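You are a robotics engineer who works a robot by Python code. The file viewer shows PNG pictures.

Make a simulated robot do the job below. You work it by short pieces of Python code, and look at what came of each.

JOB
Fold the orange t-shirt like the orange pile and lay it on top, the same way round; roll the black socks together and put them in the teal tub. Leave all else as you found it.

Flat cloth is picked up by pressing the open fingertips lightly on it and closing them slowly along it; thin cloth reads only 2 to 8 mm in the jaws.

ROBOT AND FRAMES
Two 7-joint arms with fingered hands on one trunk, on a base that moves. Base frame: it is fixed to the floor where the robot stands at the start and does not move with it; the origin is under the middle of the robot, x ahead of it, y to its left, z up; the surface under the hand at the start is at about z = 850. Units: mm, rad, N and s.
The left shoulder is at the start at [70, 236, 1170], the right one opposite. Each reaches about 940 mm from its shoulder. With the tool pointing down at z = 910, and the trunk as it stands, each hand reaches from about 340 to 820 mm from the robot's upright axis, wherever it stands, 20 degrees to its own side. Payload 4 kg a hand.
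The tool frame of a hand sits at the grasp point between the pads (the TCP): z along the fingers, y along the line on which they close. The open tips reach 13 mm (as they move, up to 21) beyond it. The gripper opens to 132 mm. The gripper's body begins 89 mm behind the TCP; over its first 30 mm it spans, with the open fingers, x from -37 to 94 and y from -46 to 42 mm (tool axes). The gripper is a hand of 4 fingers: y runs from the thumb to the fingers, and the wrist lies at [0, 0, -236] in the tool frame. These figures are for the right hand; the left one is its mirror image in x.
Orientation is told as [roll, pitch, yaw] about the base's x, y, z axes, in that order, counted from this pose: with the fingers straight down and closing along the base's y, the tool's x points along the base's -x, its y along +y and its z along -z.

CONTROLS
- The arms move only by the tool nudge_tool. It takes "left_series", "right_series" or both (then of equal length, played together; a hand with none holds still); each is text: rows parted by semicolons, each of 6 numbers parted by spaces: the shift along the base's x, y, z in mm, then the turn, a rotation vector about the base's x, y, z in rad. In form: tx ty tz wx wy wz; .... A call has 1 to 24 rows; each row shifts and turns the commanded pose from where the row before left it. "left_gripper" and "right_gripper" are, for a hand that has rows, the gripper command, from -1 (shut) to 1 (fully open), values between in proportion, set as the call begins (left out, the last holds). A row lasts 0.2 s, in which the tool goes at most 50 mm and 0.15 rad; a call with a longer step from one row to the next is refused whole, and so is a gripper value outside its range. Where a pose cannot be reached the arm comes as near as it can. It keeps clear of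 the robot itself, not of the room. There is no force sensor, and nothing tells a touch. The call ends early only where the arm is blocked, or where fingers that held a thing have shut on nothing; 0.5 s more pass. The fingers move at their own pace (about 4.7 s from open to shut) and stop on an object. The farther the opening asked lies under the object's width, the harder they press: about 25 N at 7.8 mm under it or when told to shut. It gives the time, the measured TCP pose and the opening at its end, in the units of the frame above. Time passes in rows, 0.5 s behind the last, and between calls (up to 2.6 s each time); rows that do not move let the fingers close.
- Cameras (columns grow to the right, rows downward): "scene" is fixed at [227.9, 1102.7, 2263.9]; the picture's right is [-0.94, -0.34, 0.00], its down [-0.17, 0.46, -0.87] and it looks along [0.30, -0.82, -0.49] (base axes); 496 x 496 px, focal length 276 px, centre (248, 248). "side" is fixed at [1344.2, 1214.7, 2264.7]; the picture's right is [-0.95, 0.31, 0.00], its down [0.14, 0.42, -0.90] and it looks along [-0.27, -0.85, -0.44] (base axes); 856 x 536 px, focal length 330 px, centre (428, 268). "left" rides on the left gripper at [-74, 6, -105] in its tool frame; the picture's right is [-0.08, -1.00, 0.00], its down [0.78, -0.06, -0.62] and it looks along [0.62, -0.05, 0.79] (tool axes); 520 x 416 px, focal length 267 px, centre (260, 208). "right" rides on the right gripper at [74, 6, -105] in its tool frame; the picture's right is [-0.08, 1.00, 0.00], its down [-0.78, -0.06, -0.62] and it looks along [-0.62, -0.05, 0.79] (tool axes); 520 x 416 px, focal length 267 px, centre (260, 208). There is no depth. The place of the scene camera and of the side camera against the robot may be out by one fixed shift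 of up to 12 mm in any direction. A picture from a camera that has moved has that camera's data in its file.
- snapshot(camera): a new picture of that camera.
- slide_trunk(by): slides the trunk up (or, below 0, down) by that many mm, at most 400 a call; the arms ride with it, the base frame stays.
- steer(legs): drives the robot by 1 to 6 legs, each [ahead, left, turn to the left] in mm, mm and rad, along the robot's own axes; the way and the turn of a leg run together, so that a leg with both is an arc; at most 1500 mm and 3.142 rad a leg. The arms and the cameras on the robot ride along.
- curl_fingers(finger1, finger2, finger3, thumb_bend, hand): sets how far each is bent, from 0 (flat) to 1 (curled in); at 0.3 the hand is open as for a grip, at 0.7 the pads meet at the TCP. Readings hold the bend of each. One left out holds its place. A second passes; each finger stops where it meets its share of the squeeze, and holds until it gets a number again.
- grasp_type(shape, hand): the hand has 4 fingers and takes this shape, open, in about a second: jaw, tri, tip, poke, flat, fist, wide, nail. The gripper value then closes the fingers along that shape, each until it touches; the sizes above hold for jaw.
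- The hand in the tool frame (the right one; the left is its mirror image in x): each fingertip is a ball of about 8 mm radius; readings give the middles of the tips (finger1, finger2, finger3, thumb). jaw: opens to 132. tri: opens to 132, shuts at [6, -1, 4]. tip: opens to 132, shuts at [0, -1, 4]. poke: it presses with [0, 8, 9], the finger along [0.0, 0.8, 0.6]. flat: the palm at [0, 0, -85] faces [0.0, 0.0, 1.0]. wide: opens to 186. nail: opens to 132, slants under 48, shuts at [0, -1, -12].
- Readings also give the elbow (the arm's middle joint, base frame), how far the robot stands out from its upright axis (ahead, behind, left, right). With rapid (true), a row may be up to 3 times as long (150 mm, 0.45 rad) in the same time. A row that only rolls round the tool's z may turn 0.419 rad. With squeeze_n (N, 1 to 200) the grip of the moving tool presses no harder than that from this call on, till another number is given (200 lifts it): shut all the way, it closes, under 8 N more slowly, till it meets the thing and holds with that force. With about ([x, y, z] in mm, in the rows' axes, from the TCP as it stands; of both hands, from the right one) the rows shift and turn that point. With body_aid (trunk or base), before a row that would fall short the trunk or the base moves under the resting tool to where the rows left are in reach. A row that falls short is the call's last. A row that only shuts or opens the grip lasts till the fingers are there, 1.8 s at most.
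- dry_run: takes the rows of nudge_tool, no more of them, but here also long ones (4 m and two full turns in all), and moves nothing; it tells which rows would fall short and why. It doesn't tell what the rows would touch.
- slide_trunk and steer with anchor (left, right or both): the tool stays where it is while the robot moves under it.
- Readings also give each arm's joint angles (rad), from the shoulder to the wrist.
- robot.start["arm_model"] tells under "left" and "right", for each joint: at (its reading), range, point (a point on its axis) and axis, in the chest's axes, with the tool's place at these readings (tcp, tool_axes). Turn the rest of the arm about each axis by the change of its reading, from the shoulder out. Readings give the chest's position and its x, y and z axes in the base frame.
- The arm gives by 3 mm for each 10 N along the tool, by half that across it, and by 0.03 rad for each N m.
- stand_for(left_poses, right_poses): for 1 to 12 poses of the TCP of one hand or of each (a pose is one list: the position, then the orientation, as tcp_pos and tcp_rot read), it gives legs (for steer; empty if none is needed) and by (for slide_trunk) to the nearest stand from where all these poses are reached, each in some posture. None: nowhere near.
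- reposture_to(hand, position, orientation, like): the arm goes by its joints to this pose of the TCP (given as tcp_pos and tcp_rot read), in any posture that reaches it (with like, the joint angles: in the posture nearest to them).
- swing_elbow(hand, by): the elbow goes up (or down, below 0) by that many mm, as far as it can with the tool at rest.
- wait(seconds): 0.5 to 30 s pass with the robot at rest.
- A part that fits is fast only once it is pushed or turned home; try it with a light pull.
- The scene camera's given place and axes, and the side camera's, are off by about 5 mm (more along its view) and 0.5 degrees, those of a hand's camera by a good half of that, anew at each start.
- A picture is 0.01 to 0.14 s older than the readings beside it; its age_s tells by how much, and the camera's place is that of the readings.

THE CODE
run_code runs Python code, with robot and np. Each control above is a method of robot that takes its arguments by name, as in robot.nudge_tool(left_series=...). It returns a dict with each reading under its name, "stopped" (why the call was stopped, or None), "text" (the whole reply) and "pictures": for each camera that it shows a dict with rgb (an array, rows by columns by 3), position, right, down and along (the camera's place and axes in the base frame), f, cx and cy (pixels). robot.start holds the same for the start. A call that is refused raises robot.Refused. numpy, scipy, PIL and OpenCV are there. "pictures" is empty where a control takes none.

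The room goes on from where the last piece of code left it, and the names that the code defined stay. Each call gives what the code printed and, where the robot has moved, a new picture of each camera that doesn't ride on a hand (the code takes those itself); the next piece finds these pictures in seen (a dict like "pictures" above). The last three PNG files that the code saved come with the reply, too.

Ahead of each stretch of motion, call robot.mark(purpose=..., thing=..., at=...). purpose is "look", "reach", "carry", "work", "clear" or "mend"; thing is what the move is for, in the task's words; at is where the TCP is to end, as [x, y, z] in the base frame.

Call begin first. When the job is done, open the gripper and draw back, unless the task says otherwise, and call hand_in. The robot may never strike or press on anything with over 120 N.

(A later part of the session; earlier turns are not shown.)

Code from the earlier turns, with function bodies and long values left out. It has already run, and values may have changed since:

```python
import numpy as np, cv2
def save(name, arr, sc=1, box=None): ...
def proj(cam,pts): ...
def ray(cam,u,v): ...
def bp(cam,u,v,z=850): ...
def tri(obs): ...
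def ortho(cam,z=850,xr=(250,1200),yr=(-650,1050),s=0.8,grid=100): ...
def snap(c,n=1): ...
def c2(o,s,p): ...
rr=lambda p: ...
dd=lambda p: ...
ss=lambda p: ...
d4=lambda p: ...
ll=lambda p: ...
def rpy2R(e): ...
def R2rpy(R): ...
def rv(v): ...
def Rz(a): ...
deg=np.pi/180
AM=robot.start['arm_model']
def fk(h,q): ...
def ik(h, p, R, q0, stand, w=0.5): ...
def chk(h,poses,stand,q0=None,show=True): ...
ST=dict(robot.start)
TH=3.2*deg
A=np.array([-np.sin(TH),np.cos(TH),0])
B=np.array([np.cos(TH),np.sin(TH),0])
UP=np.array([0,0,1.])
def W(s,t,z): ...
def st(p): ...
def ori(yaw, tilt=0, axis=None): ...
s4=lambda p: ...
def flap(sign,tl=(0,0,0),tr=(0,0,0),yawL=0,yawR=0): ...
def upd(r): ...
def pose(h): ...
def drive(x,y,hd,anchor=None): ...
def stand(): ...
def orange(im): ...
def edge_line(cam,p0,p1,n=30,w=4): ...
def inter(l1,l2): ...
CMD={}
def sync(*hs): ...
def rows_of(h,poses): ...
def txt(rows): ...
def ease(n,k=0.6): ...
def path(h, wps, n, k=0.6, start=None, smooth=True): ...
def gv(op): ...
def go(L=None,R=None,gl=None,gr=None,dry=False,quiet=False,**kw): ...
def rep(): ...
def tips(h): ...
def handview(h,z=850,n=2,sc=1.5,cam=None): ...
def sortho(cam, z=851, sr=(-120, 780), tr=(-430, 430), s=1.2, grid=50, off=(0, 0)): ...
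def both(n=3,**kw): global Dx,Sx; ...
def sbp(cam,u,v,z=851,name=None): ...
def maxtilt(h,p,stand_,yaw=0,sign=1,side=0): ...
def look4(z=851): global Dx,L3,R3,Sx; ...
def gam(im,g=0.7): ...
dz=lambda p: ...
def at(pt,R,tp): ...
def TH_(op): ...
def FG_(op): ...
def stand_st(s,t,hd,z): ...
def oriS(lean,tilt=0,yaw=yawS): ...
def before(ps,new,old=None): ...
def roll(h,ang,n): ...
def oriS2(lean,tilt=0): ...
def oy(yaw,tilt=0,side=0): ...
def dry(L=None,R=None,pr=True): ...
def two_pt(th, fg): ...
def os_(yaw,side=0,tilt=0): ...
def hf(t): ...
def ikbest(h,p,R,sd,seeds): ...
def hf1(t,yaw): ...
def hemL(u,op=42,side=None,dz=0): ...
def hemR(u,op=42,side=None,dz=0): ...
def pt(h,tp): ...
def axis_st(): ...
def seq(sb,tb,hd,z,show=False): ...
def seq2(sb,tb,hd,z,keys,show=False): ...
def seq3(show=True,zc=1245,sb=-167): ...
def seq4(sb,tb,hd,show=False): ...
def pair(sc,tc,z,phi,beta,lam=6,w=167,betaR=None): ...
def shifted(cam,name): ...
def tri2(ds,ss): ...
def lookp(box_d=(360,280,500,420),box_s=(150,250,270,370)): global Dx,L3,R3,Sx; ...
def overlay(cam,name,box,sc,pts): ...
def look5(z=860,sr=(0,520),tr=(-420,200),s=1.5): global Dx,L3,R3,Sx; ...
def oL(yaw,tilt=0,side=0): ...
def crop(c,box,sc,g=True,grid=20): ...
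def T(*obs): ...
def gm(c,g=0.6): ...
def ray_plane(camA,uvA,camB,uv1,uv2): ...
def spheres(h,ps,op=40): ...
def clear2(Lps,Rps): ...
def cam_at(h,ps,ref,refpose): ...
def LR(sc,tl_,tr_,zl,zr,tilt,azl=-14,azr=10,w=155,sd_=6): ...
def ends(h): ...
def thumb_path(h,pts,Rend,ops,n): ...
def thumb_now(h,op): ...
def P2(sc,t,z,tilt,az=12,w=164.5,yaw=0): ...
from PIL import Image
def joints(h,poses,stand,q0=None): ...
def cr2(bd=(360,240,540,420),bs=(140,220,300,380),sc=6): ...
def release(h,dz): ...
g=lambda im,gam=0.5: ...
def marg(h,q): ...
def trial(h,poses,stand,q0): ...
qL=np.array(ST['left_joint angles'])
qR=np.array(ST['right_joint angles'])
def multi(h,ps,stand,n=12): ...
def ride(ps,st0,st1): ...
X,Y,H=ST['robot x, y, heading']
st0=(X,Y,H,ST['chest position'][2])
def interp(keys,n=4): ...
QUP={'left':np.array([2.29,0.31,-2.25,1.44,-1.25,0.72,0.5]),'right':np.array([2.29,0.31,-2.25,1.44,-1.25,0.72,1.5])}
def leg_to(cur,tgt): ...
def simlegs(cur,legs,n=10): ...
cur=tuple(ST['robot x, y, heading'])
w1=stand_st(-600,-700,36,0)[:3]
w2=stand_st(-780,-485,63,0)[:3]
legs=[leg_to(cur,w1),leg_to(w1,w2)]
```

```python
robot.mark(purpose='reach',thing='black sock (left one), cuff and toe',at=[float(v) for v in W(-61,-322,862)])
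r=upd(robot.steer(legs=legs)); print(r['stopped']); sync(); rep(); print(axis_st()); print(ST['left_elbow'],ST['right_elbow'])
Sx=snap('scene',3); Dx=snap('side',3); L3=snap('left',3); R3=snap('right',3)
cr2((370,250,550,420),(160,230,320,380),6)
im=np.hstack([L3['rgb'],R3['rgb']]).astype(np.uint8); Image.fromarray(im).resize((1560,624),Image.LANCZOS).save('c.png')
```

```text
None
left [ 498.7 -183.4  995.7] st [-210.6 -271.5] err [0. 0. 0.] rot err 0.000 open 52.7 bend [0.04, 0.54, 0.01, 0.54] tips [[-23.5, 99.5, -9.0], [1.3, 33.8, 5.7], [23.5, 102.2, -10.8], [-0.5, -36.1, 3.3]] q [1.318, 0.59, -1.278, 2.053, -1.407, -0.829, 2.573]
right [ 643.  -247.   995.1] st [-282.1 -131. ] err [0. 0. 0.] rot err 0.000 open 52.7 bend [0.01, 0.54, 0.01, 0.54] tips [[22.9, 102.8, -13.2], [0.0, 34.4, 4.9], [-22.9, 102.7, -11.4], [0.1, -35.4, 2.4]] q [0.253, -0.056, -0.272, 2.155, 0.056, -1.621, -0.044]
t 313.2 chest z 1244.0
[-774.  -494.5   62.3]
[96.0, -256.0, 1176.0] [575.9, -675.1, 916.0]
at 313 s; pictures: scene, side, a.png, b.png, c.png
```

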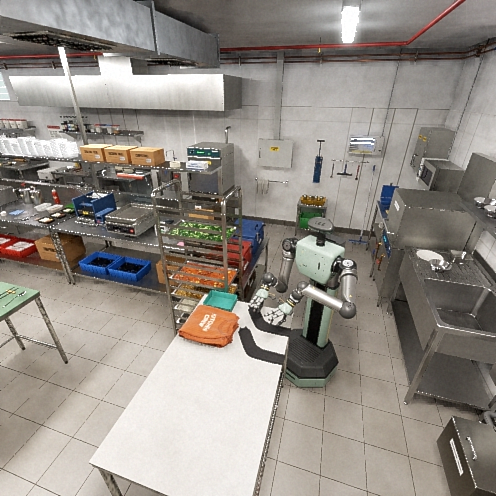

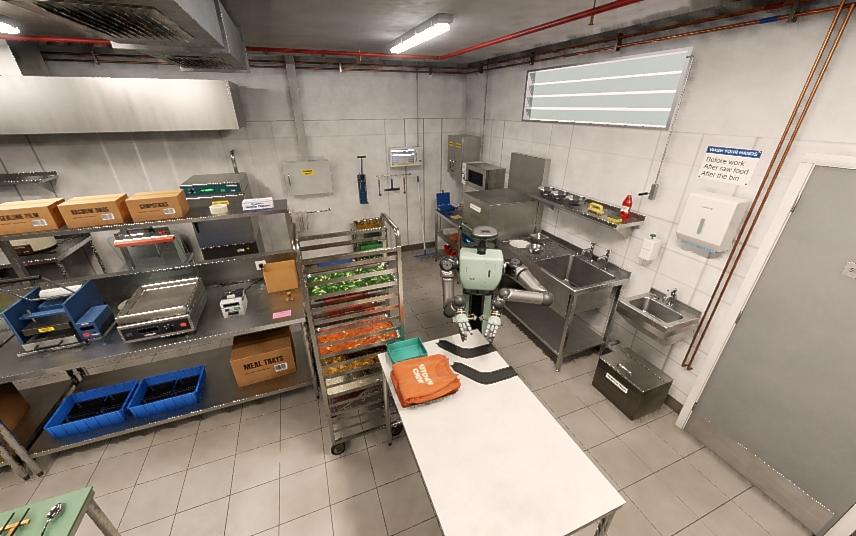

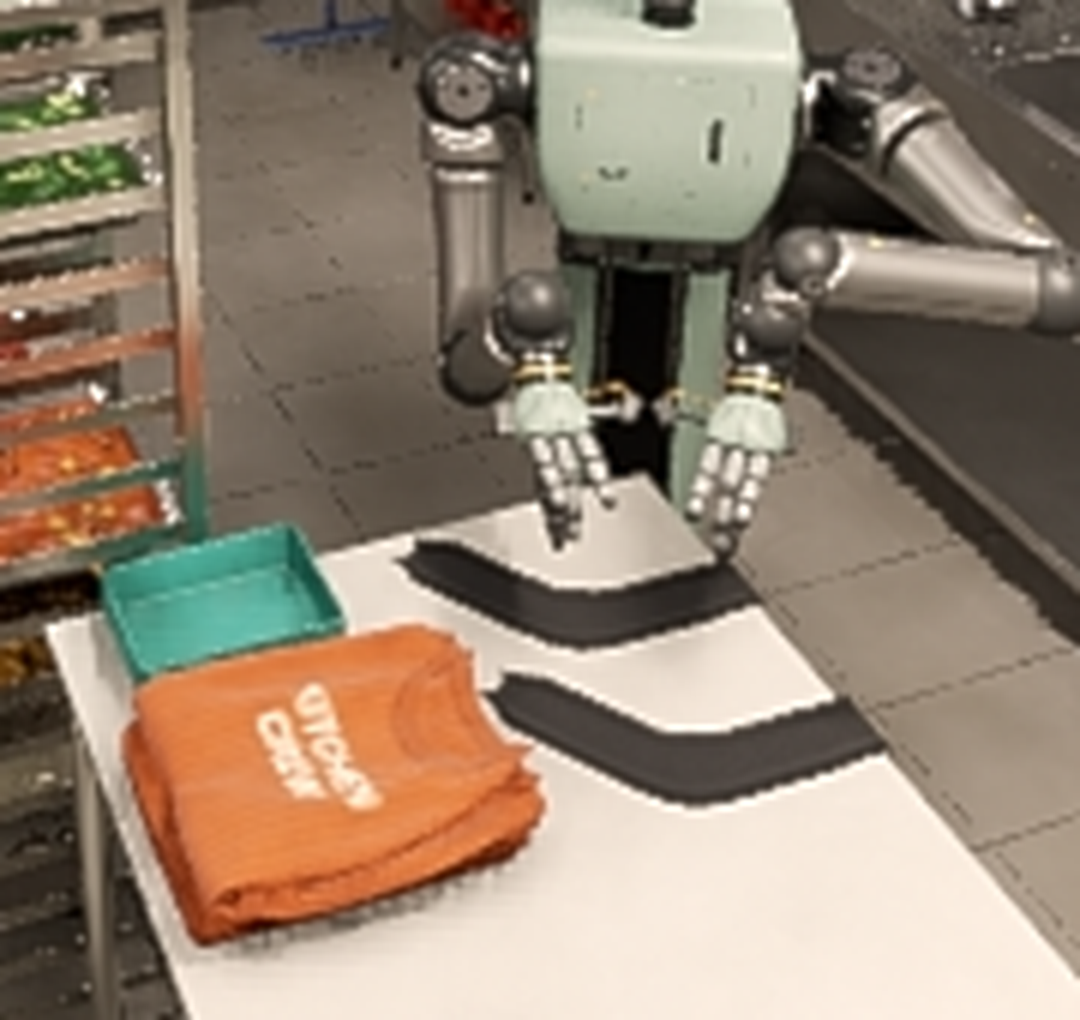

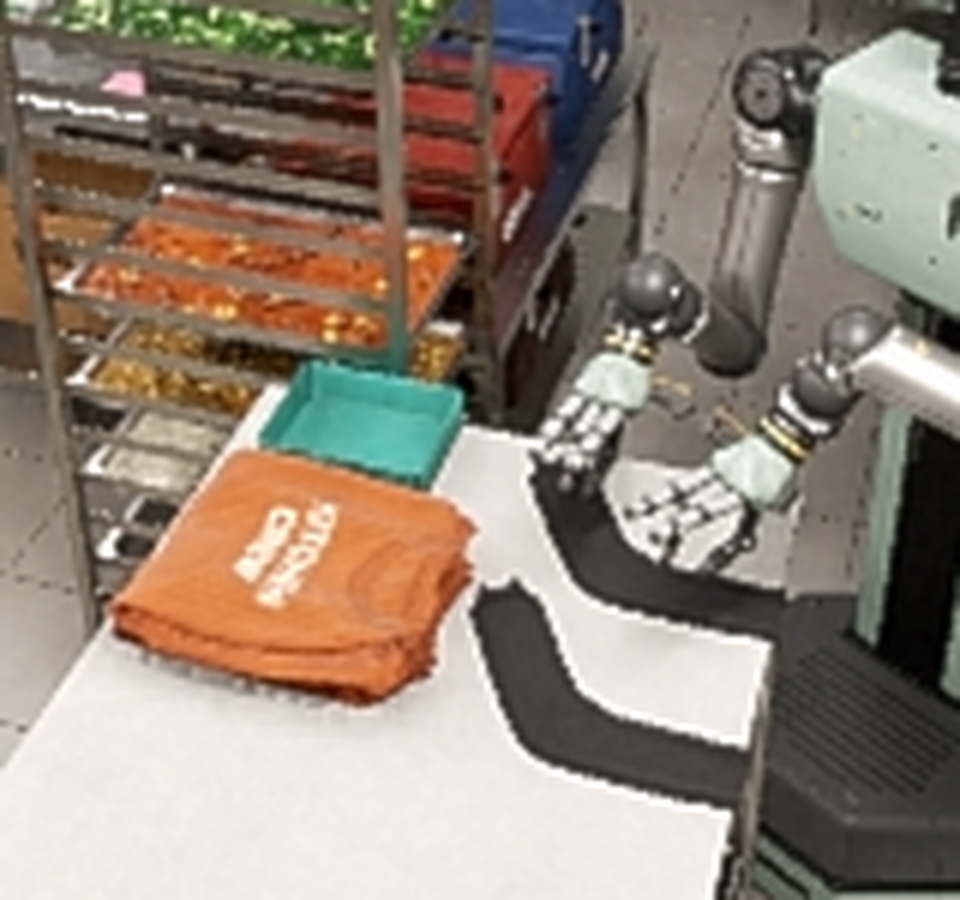

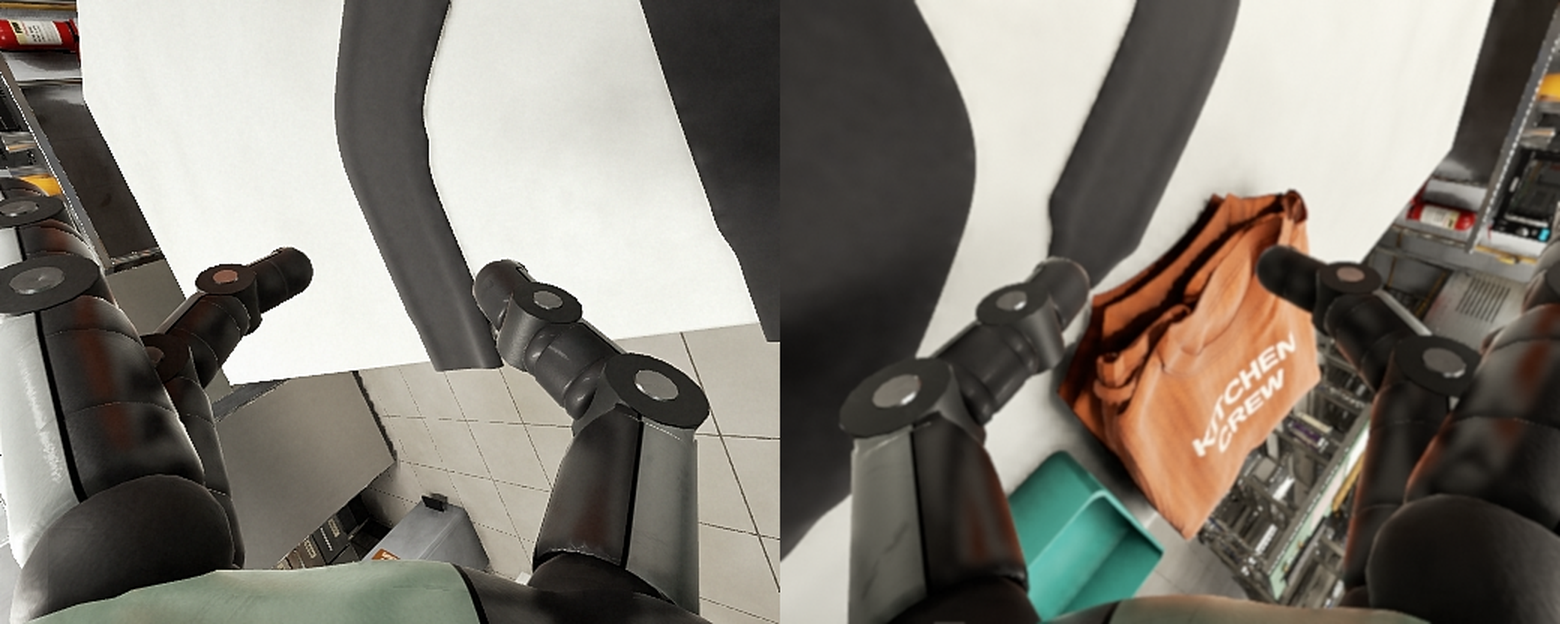

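```python
c=sortho(R3,850,(-420,60),(-420,20),2,50); d=sortho(L3,850,(-420,60),(-420,20),2,50)
save('a.png',g(np.hstack([d,c]),0.7))
L5=snap('left',8); save('b.png',g(L5['rgb'],0.5),5,(200,0,380,270))
```

```text
at 313 s; pictures: a.png, b.png
```

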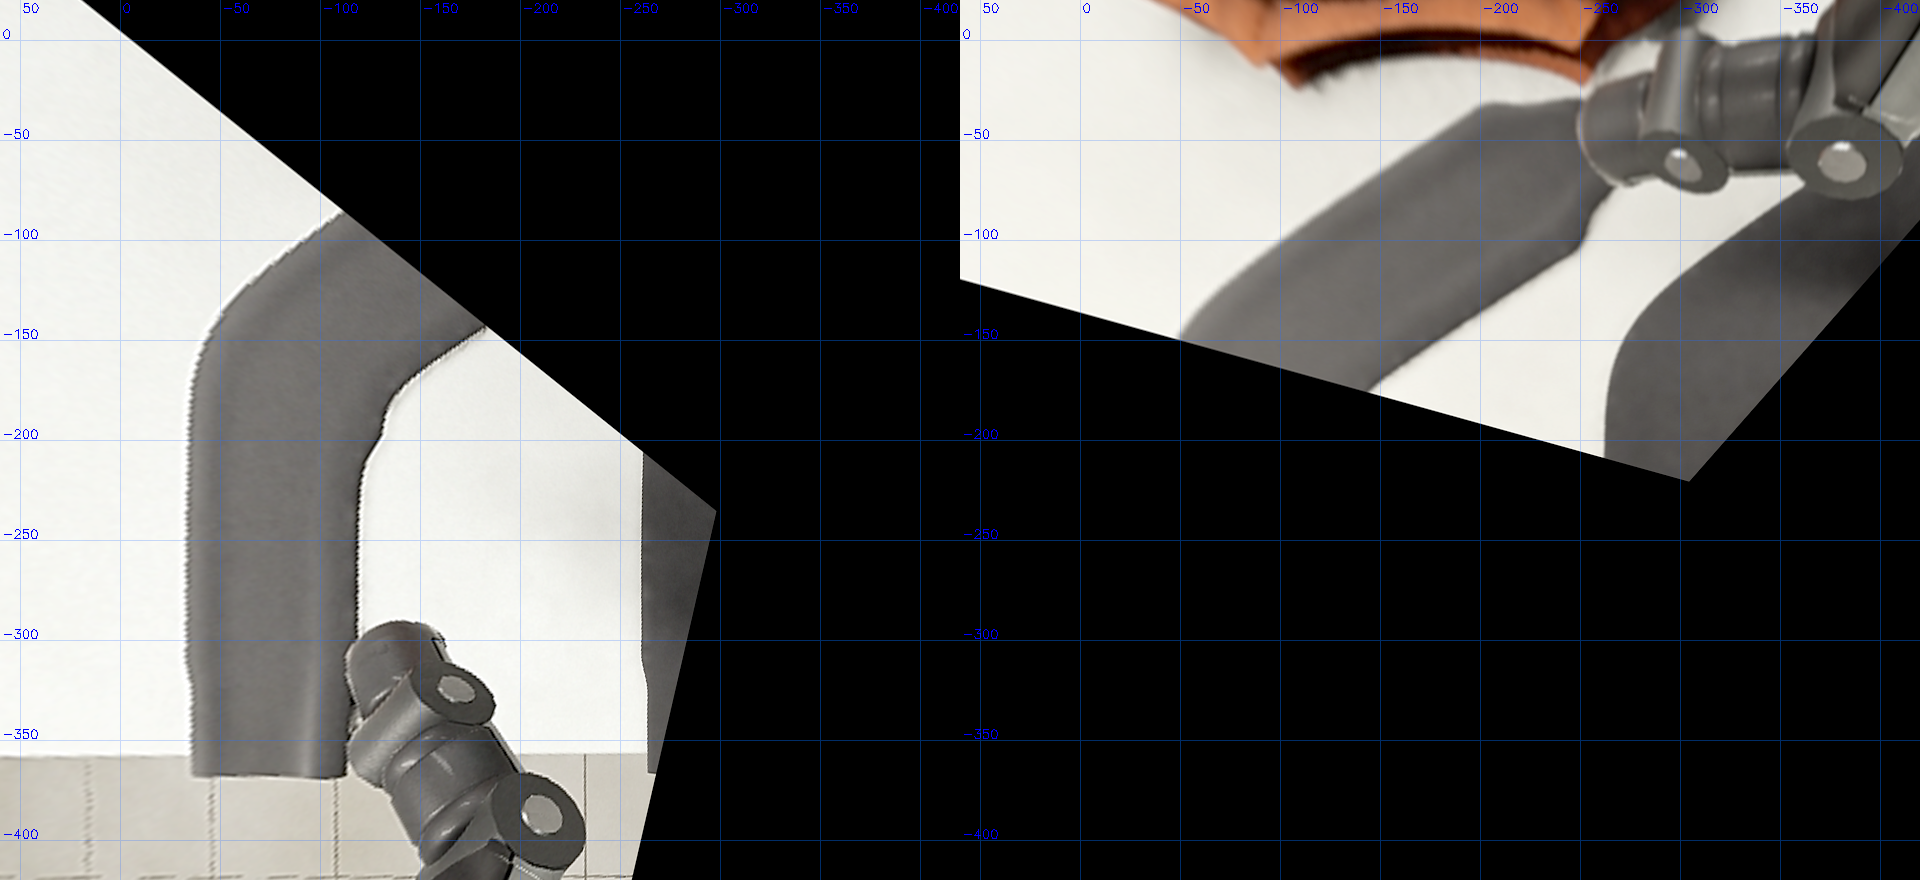

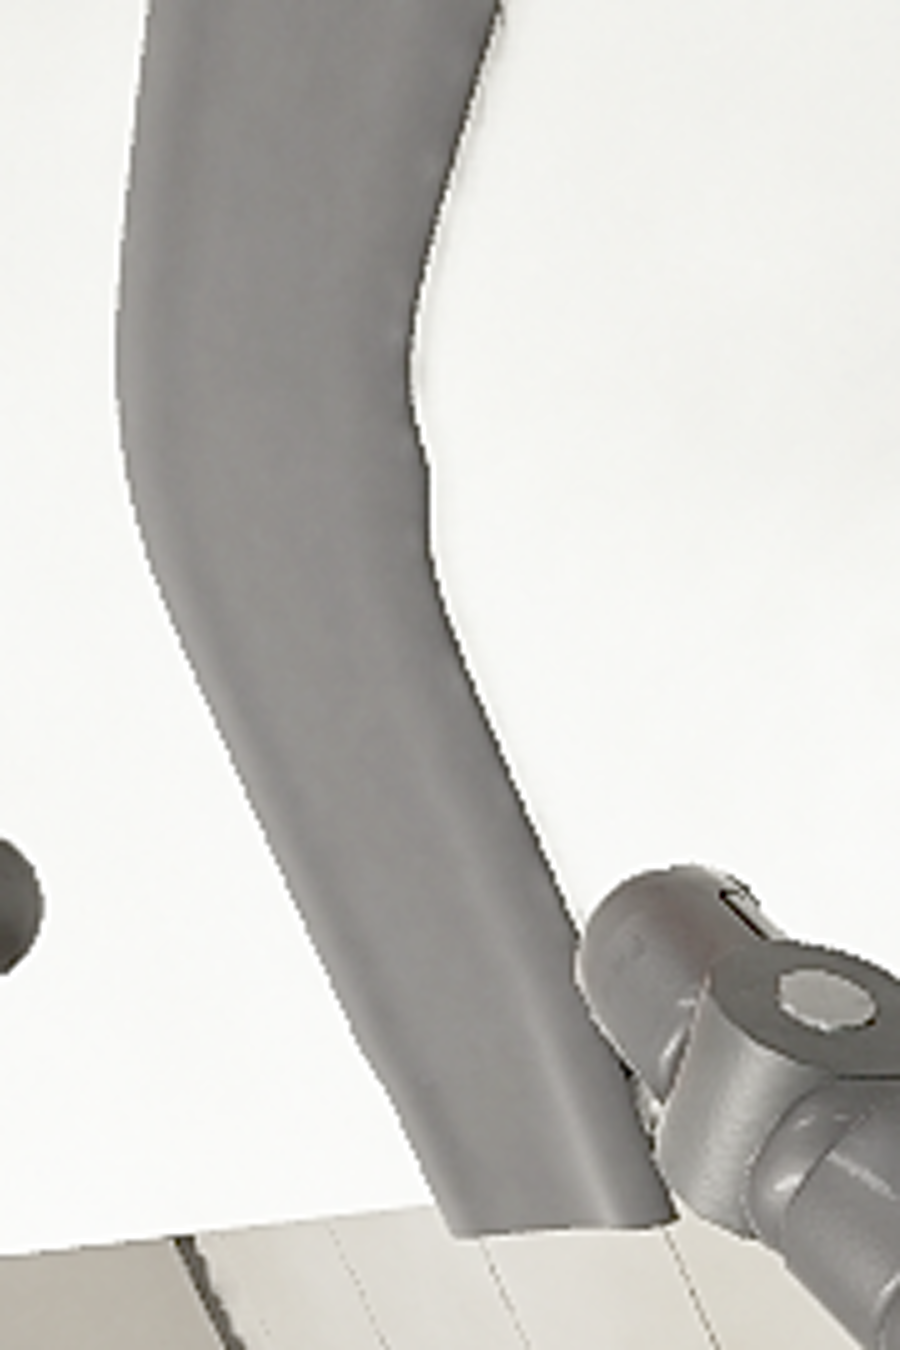

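```python
gL=(W(-66,-315,925),oy(90)); gR=(W(-198,-75,950),oy(34))
Lp=path('left',[(W(-130,-310,990),oy(-10,0,-10)),gL],22); Rp=path('right',[(W(-240,-100,990),oy(10,0,-15)),gR],22)
for h,ps in(('left',Lp),('right',Rp)):
    rows=rows_of(h,ps); print(h,np.linalg.norm(rows[:,3:],axis=1).max())
print(min(clear2(a,b) for a,b in zip(Lp,Rp)))
dry(Lp,Rp)
stn=stand()
print(stn)
qLg=joints('left',[gL]*2,stn,np.array([1.83,0.07,-2.4,0.83,-0.95,0.8,-1.76])); qRg=joints('right',[gR]*2,stn,np.array([1.81,-0.08,-2.4,0.77,-0.95,0.85,1.49]))
```

```text
left 0.1573964357236935
right 0.06922092782592834
10.683375878727993
['left hand would fall short: row 11, 12, 13, 14, 15, 16, 17, 18, 19, 20, 21, 22 (row 11: joint 5, 7 at its end (1 is at the shoulder); short by 8.0 mm and 0.175 rad; another posture of the arm reaches the last pose; with body_aid the robot looks for a place from which the rows are in reach)', 'right hand would fall short: row 12, 13, 14, 15, 16, 17, 18 (row 12: joint 6 at its end (1 is at the shoulder); short by 6.0 mm and 0.087 rad; another posture of the arm reaches the last pose; with body_aid the robot looks for a place from which the rows are in reach)']
(307.5, -758.4, 1.144, 1244.0)
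left tcp [ -66. -315.] 925 e 0.0 elbow [-299. -505.] 1301 wrist [ -66. -315.] 1161 1.80 0.03 -2.51 0.78 -0.98 0.80 -1.77
left tcp [ -66. -315.] 925 e 0.0 elbow [-299. -505.] 1301 wrist [ -66. -315.] 1161 1.80 0.03 -2.51 0.78 -0.98 0.80 -1.77
right tcp [-198.  -75.] 950 e 0.0 elbow [-497. -137.] 1312 wrist [-198.  -75.] 1186 1.84 -0.08 -2.51 0.76 -1.00 0.86 1.46
right tcp [-198.  -75.] 950 e 0.0 elbow [-497. -137.] 1312 wrist [-198.  -75.] 1186 1.84 -0.08 -2.51 0.76 -1.00 0.86 1.46
at 313 s; pictures: scene, side
```

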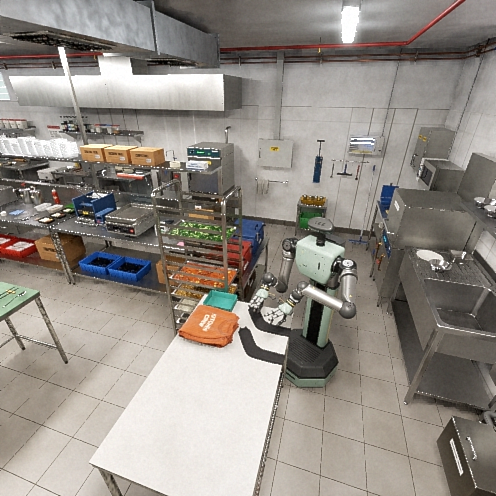

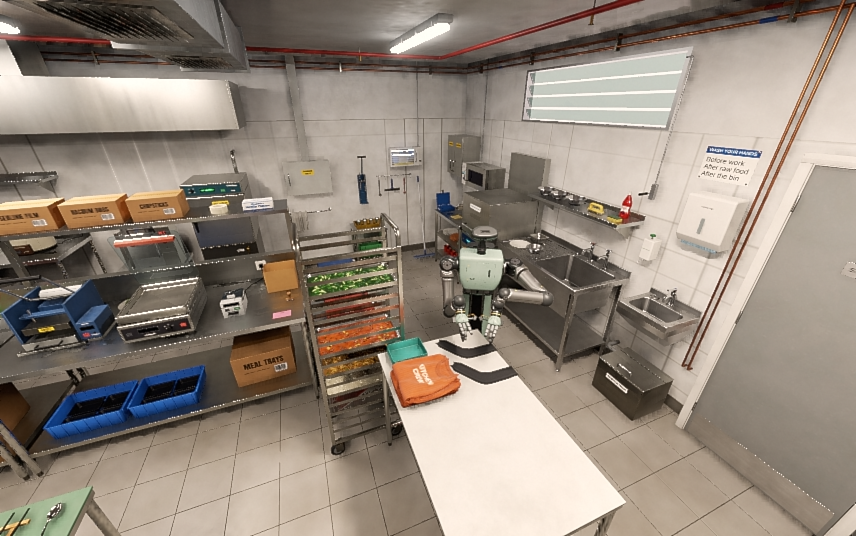

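```python
gL=(W(-66,-315,915),oy(-90)); gR=(W(-200,-78,965),oy(34))
Lp=path('left',[(W(-110,-305,975),oy(-70,0,-12)),gL],14)
dry(Lp,None)
joints('left',Lp[1::3]+[Lp[-1]],stn)
Ls=[gL,(W(-66,-315,860),oy(-90)),(W(-100,-294,980),oy(-90)),(W(-240,-294,950),oy(-90)),(W(-294,-294,862),oy(-90))]
dry(Lp[3::4]+Ls,None)
```

```text
['every row is in reach']
left tcp [-197. -277.] 995 e 0.0 elbow [-257. -679.] 1185 wrist [-310. -380.] 1176 1.34 0.58 -1.26 1.96 -1.42 -0.71 2.45
left tcp [-162. -289.] 991 e 0.0 elbow [-252. -660.] 1232 wrist [-248. -359.] 1200 1.51 0.54 -1.39 1.72 -1.44 -0.42 2.19
left tcp [-121. -302.] 979 e 0.0 elbow [-263. -597.] 1289 wrist [-177. -318.] 1208 1.71 0.36 -1.69 1.30 -1.44 -0.08 1.83
left tcp [ -86. -311.] 950 e 0.0 elbow [-276. -547.] 1281 wrist [-109. -313.] 1185 1.70 0.21 -1.84 0.88 -1.42 0.17 1.32
left tcp [ -66. -315.] 915 e 0.0 elbow [-302. -491.] 1261 wrist [ -66. -315.] 1151 1.67 0.01 -2.27 0.53 -1.27 0.65 1.07
left tcp [ -66. -315.] 915 e 0.0 elbow [-302. -491.] 1261 wrist [ -66. -315.] 1151 1.67 0.01 -2.27 0.53 -1.27 0.65 1.07
['every row is in reach']
at 313 s; pictures: scene, side
```

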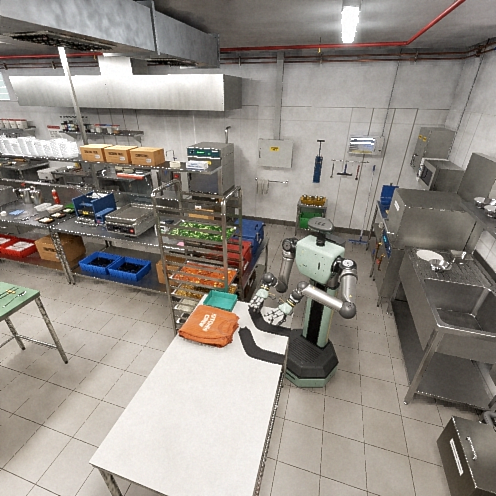

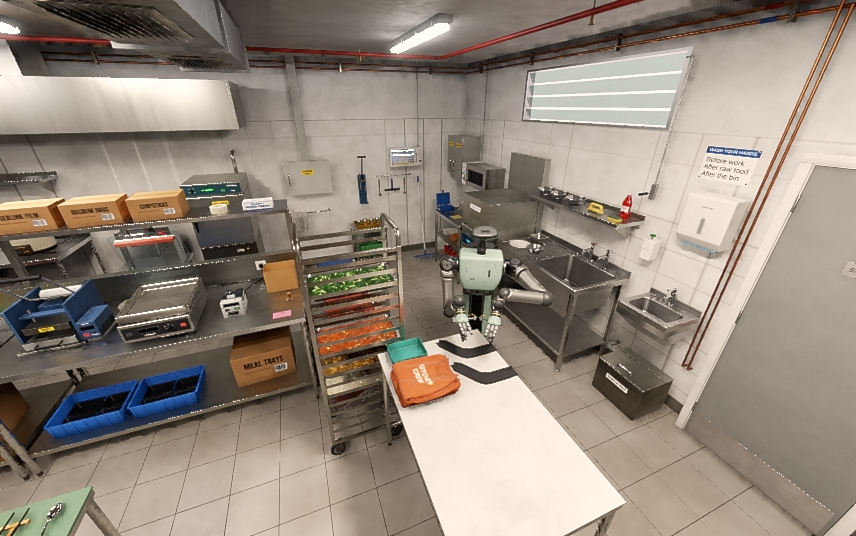

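```python
go(Lp,None,42,None,quiet=True)
tgt=W(-205,-85,985); Rt=oy(34)
r=upd(robot.reposture_to(hand='right',position=[float(v) for v in tgt],orientation=[float(v) for v in R2rpy(Rt)],like=[1.9,0.0,-2.35,0.85,-1.1,0.8,1.45]))
print(r['stopped']); CMD['right']=(tgt,Rt); rep(); print(ST['left_elbow'],ST['right_elbow'])
L3=snap('left',3); R3=snap('right',3)
im=np.hstack([L3['rgb'],R3['rgb']]).astype(np.uint8); save('c.png',g(im,0.7),1.5)
c=sortho(R3,852,(-320,60),(-420,20),2,50); d=sortho(L3,852,(-320,60),(-420,20),2,50)
save('a.png',g(np.hstack([d,c]),0.7))
```

```text
None
left [448.3 -41.3 914.4] st [ -65.9 -313.9] err [ 1.1  0.2 -0.6] rot err 0.003 open 41.7 bend [0.01, 0.57, 0.01, 0.57] tips [[-22.8, 102.0, -12.2], [0.8, 28.8, 5.6], [23.5, 103.0, -12.8], [-0.2, -30.0, 2.9]] q [1.716, 0.066, -2.253, 0.66, -1.239, 0.607, 1.133]
right [ 684.7 -168.1  984.4] st [-205.7  -84.9] err [ 0.1 -0.7 -0.6] rot err 0.006 open 52.5 bend [0.01, 0.54, 0.01, 0.54] tips [[22.9, 102.8, -13.2], [0.0, 34.4, 4.9], [-22.9, 102.7, -11.4], [0.1, -35.4, 2.4]] q [1.911, -0.049, -2.386, 0.829, -1.147, 0.796, 1.401]
t 322.8 chest z 1243.3
[271.1, -280.9, 1275.1] [657.0, -472.9, 1338.1]
at 323 s; pictures: scene, side, c.png, a.png
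```

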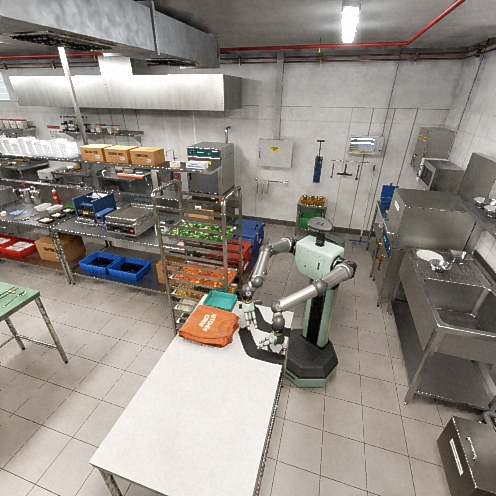

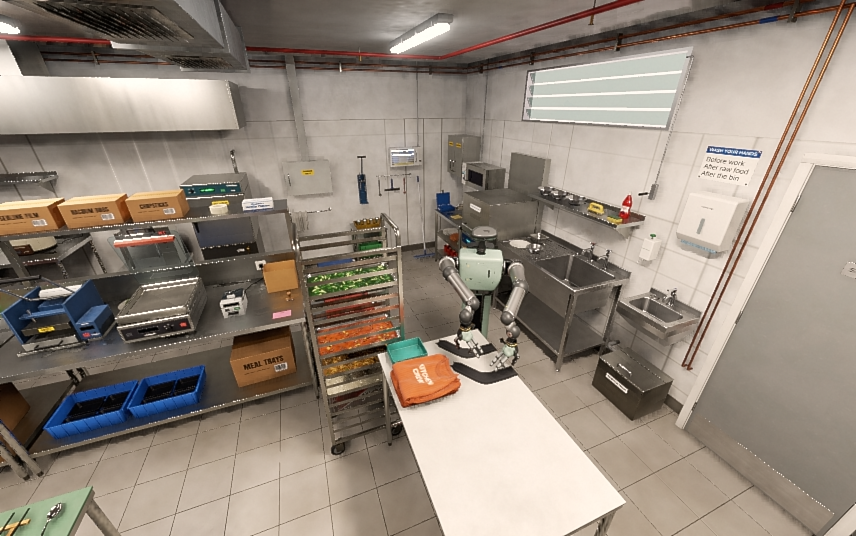

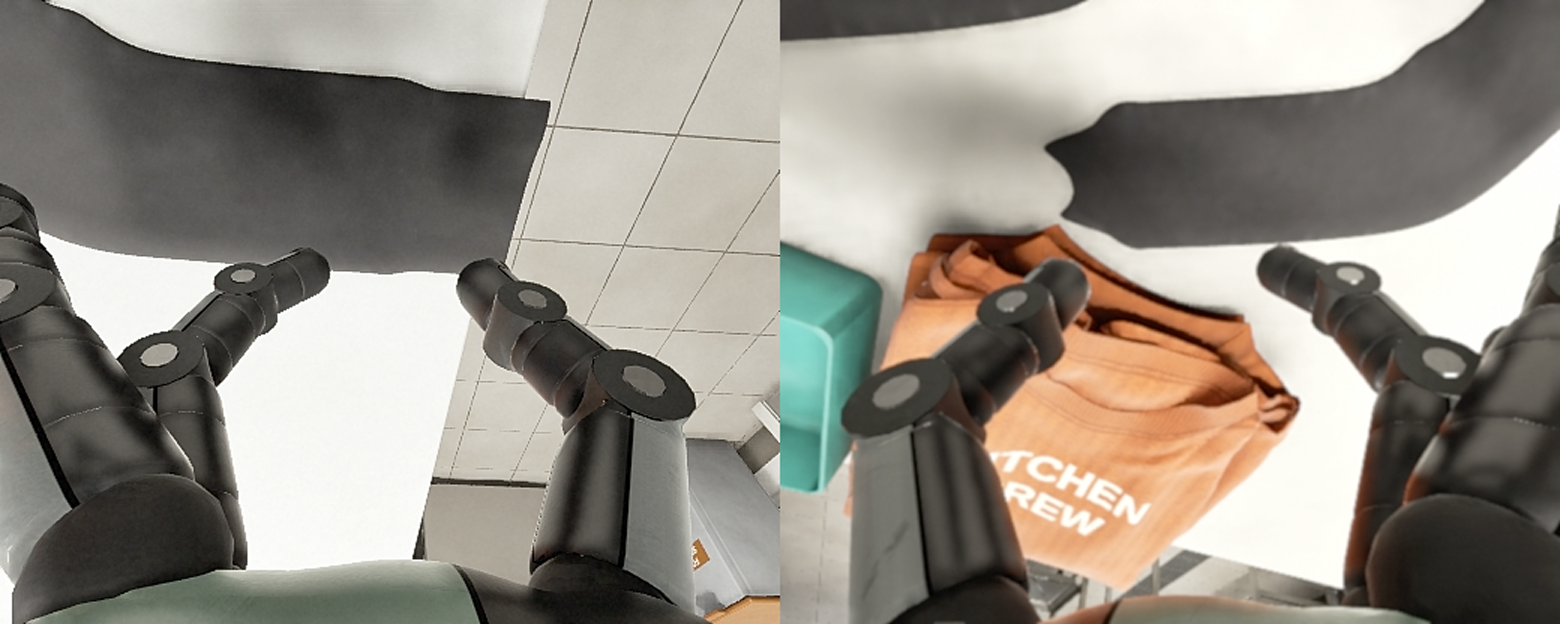

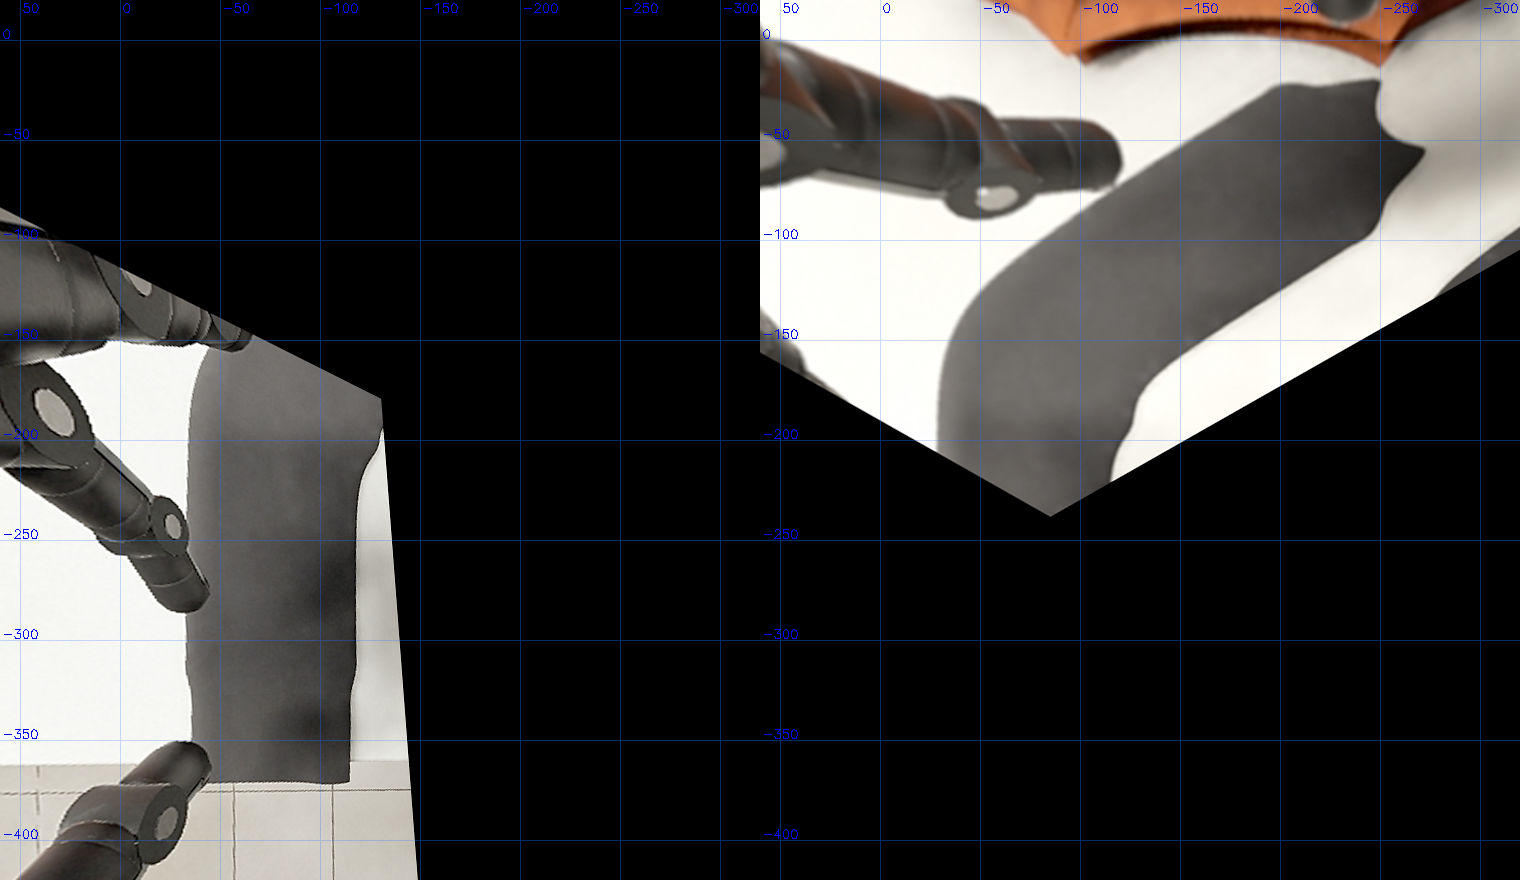

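```python
def level(R,dg=2.6):
    best=None
    for sg in(1,-1):
        Rn=R@rv(np.array([sg*dg*deg,0,0]))
        d=(Rn@np.array([0,29,5.4]))[2]-(Rn@np.array([0,-30,2.8]))[2]
        if best is None or abs(d)<best[0]: best=(abs(d),Rn)
    return best[1]
RLs=level(oy(-90)); RRs=level(oy(34))
thL=(0,-30,2.8); thR=(0,-30,2.6)
gL=at(W(-68,-349,857.5),RLs,thL); gR=at(W(-219,-57,857.5),RRs,thR)
Lp=path('left',[(gL[0]+UP*25,RLs),gL],11); Rp=path('right',[(gR[0]+UP*45,RRs),gR],11)
go(Lp,Rp,42,42)
for h in('left','right'): print(h,tips(h))
L3=snap('left',3); R3=snap('right',3)
im=np.hstack([L3['rgb'],R3['rgb']]).astype(np.uint8); save('c.png',g(im,0.6),1.5)
```

```text
left [444.  -44.5 863.3] st [ -68.8 -318.3] err [ 0.9 -0.8  1.6] rot err 0.002 open 41.5 bend [0.01, 0.57, 0.01, 0.57] tips [[-22.8, 102.0, -12.2], [0.8, 28.8, 5.6], [23.5, 103.0, -12.8], [-0.2, -30.0, 2.9]] q [1.632, 0.141, -2.173, 0.724, -1.147, 0.492, 1.162]
right [ 695.6 -156.   864.4] st [-194.2  -73.4] err [0.3 0.1 2.9] rot err 0.006 open 41.7 bend [0.01, 0.57, 0.01, 0.57] tips [[23.2, 103.6, -11.7], [0.0, 28.9, 5.0], [-22.9, 102.7, -11.4], [0.2, -31.1, 4.4]] q [1.642, -0.054, -2.34, 0.641, -1.049, 0.648, 1.347]
t 325.5 chest z 1244.4
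left [[546.4 -61.8 880.1]
 [472.9 -42.1 859. ]
 [544.9 -15.5 880.7]
 [414.2 -46.3 859.1]]
right [[ 614.7  -88.2  880.3]
 [ 678.  -132.9  860.6]
 [ 651.9  -60.9  880.2]
 [ 714.2 -180.7  858.7]]
at 326 s; pictures: scene, side, c.png
```

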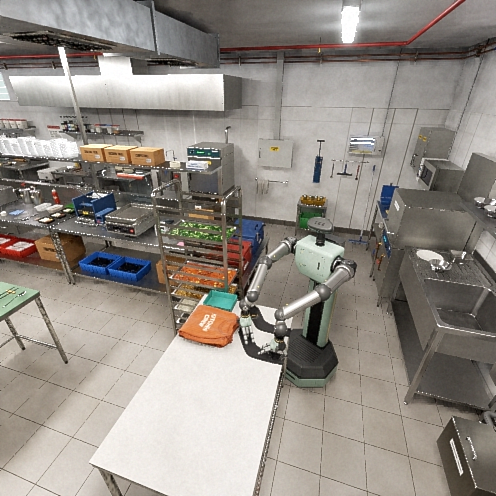

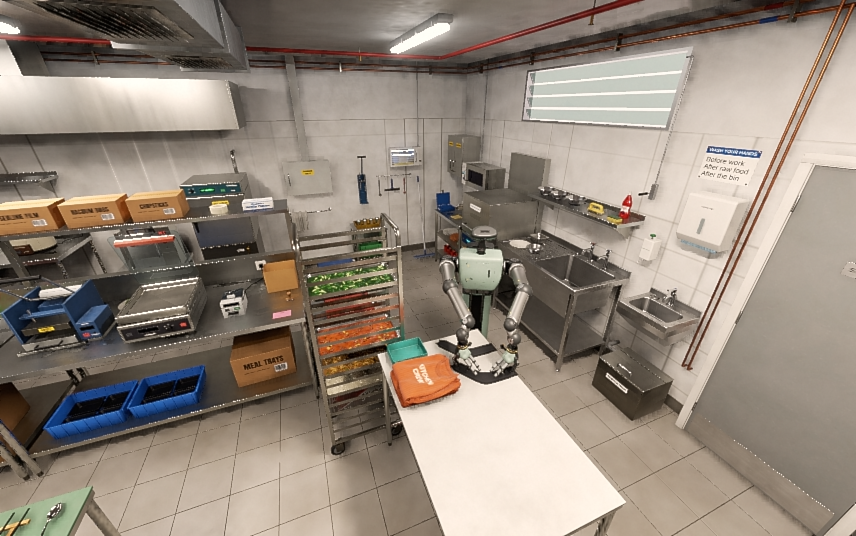

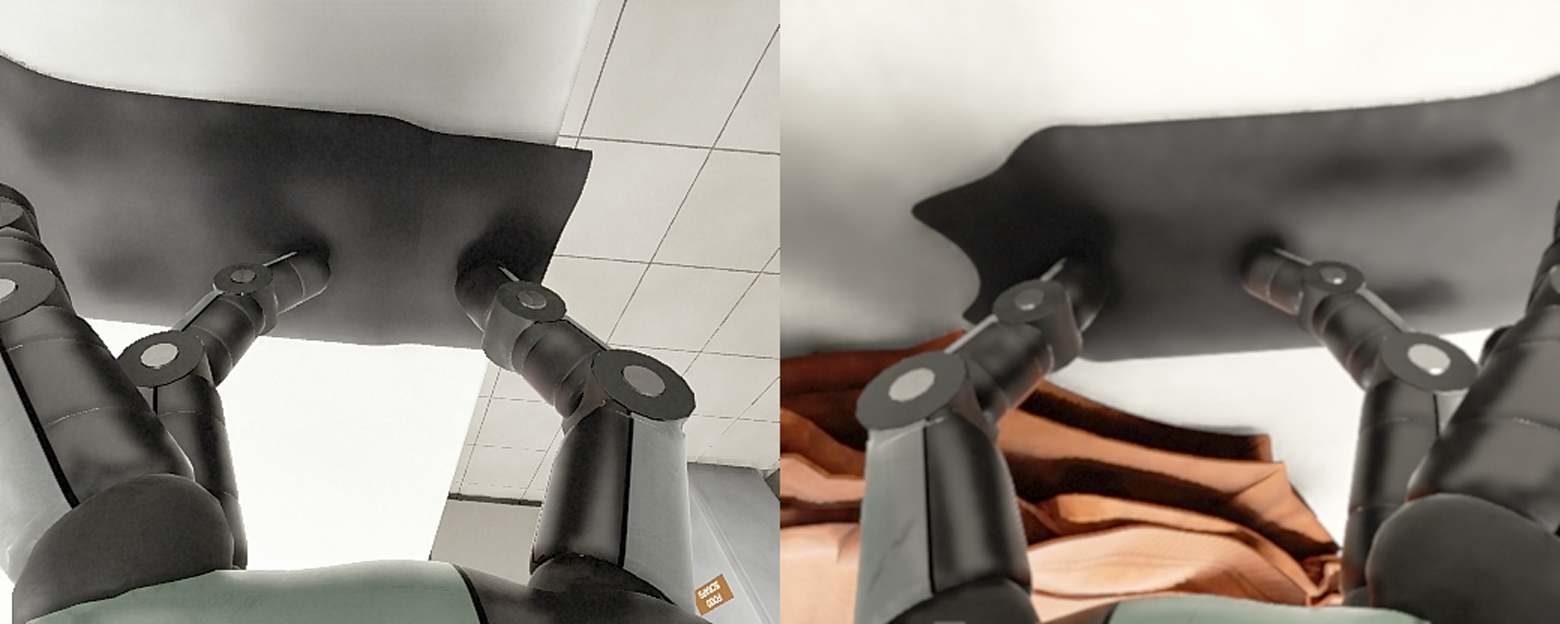

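```python
def closing(h,op0,keep='finger',dz=0,extra=2,lag=0.7):
    p,R=CMD[h]; y=R[:,1].copy(); y[2]=0; y/=np.linalg.norm(y)
    n=int(np.ceil(op0/5.6))+extra; sg={'finger':1,'thumb':-1,'none':0}[keep]
    return [(p+sg*y*min(op0,5.6*(i+lag))/2+UP*dz*min(1,(i+1)/2),R) for i in range(n)]
Lp=closing('left',41.5,dz=-1.2); Rp=closing('right',41.5)
go(Lp,Rp,0,0,squeeze_n=20)
L3=snap('left',3); R3=snap('right',3)
im=np.hstack([L3['rgb'],R3['rgb']]).astype(np.uint8); save('c.png',g(im,0.6),1.5)
```

```text
left [464.2 -41.8 862.7] st [ -67.3 -298. ] err [0.3 0.8 2.2] rot err 0.002 open 0.0 bend [0.1, 0.71, 0.09, 0.68] tips [[-22.9, 94.0, -5.4], [0.4, 4.4, 6.1], [23.2, 94.7, -4.9], [0.4, -12.1, 3.5]] q [1.602, 0.031, -2.25, 0.562, -1.143, 0.593, 1.147]
right [ 683.1 -139.4  865. ] st [-176.9  -84.9] err [0.4 0.1 3.5] rot err 0.006 open 0.0 bend [0.07, 0.71, 0.07, 0.69] tips [[22.6, 97.6, -8.3], [0.1, 5.1, 6.3], [-23.6, 97.3, -8.1], [0.2, -11.6, 4.1]] q [1.597, -0.166, -2.478, 0.464, -1.007, 0.803, 1.368]
t 328.0 chest z 1244.2
at 328 s; pictures: scene, side, c.png
```

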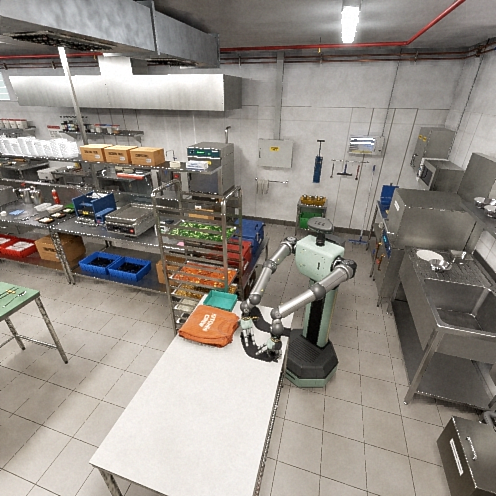

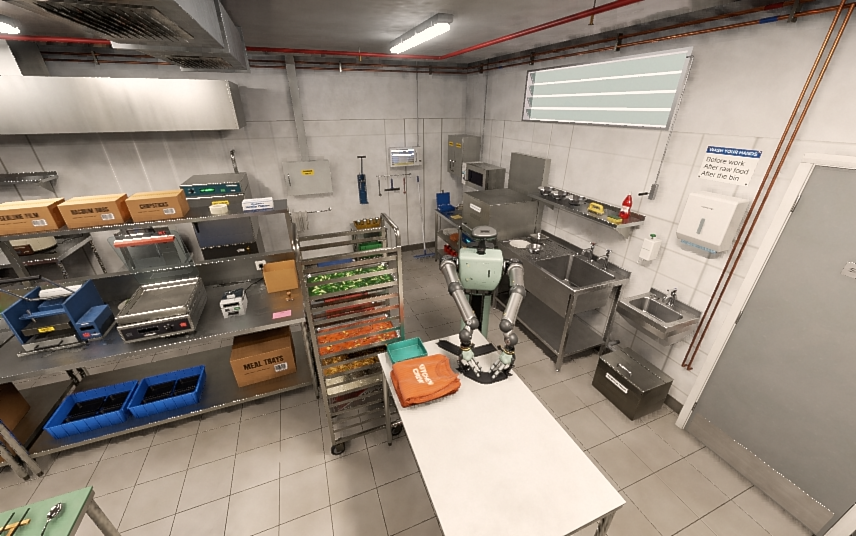

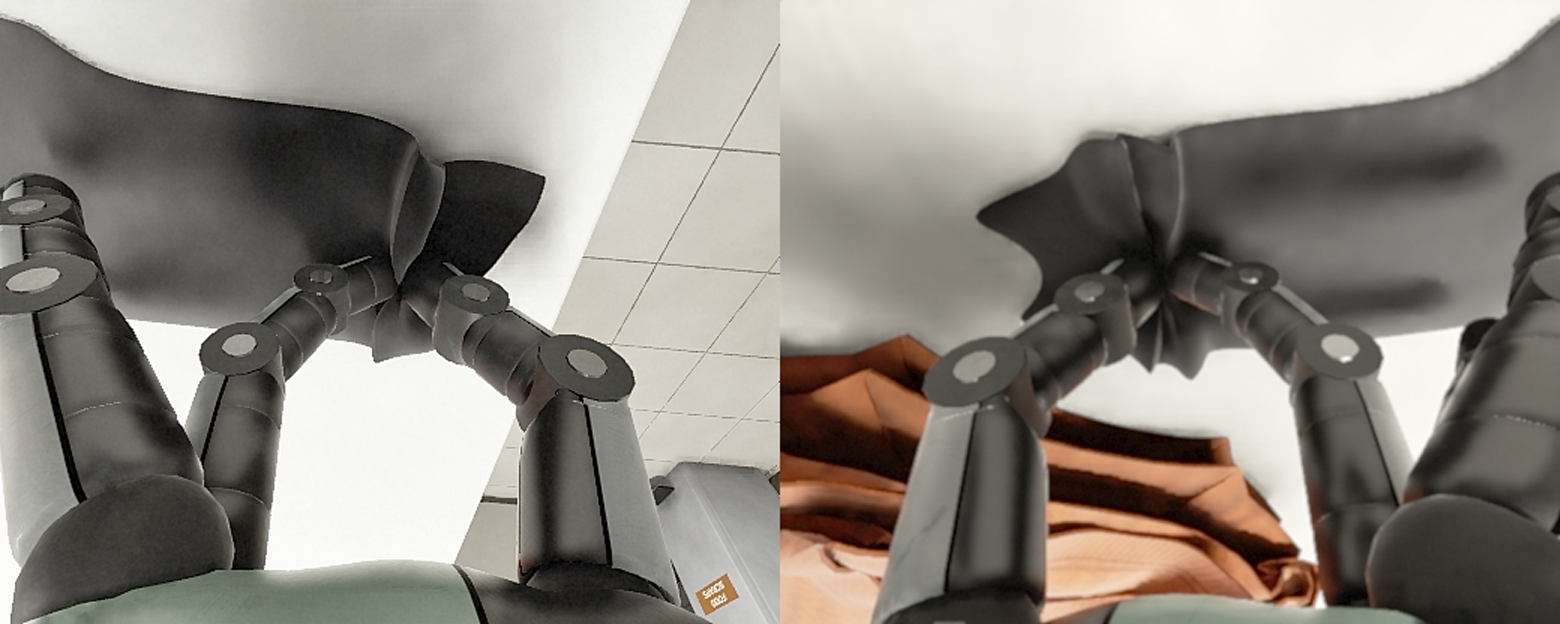

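```python
PL0=CMD['left']; PR0=CMD['right']
robot.mark(purpose='carry',thing='black sock, onto the other black sock',at=[float(v) for v in PL0[0]-228*A])
def sh(P,ds,dt,dz): return (P[0]+ds*A+dt*B+dz*UP,P[1])
Lp=path('left',[sh(PL0,-8,0,40),sh(PL0,-70,0,85),sh(PL0,-190,0,80)],14); Rp=path('right',[sh(PR0,-8,-2,40),sh(PR0,-70,-2,85),sh(PR0,-190,0,80)],14)
dry(Lp,Rp)
go(Lp,Rp)
Sx=snap('scene',3); Dx=snap('side',3); L3=snap('left',3); R3=snap('right',3)
cr2((420,300,540,400),(220,280,310,370),9)
im=np.hstack([L3['rgb'],R3['rgb']]).astype(np.uint8); save('c.png',g(im,0.6),1.5)
```

```text
['every row is in reach']
left [ 475.7 -232.5  940.3] st [-258.3 -297.2] err [ 1.2 -0.2 -0.2] rot err 0.003 open 0.0 bend [0.26, 0.71, 0.26, 0.68] tips [[-22.5, 78.6, 2.5], [0.4, 4.4, 6.1], [22.7, 78.6, 4.2], [0.4, -12.1, 3.5]] q [1.831, 0.34, -1.913, 1.646, -1.25, 0.209, 1.785]
right [ 693.  -329.6  941. ] st [-367.4  -85.6] err [-0.3 -0.4 -0.5] rot err 0.006 open 0.0 bend [0.26, 0.71, 0.27, 0.69] tips [[22.6, 77.9, 3.7], [0.1, 5.1, 6.3], [-22.7, 77.1, 2.8], [0.2, -11.6, 4.1]] q [1.916, 0.56, -2.044, 1.742, -1.192, 0.236, 1.656]
t 331.9 chest z 1244.8
at 332 s; pictures: scene, side, a.png, b.png, c.png
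```

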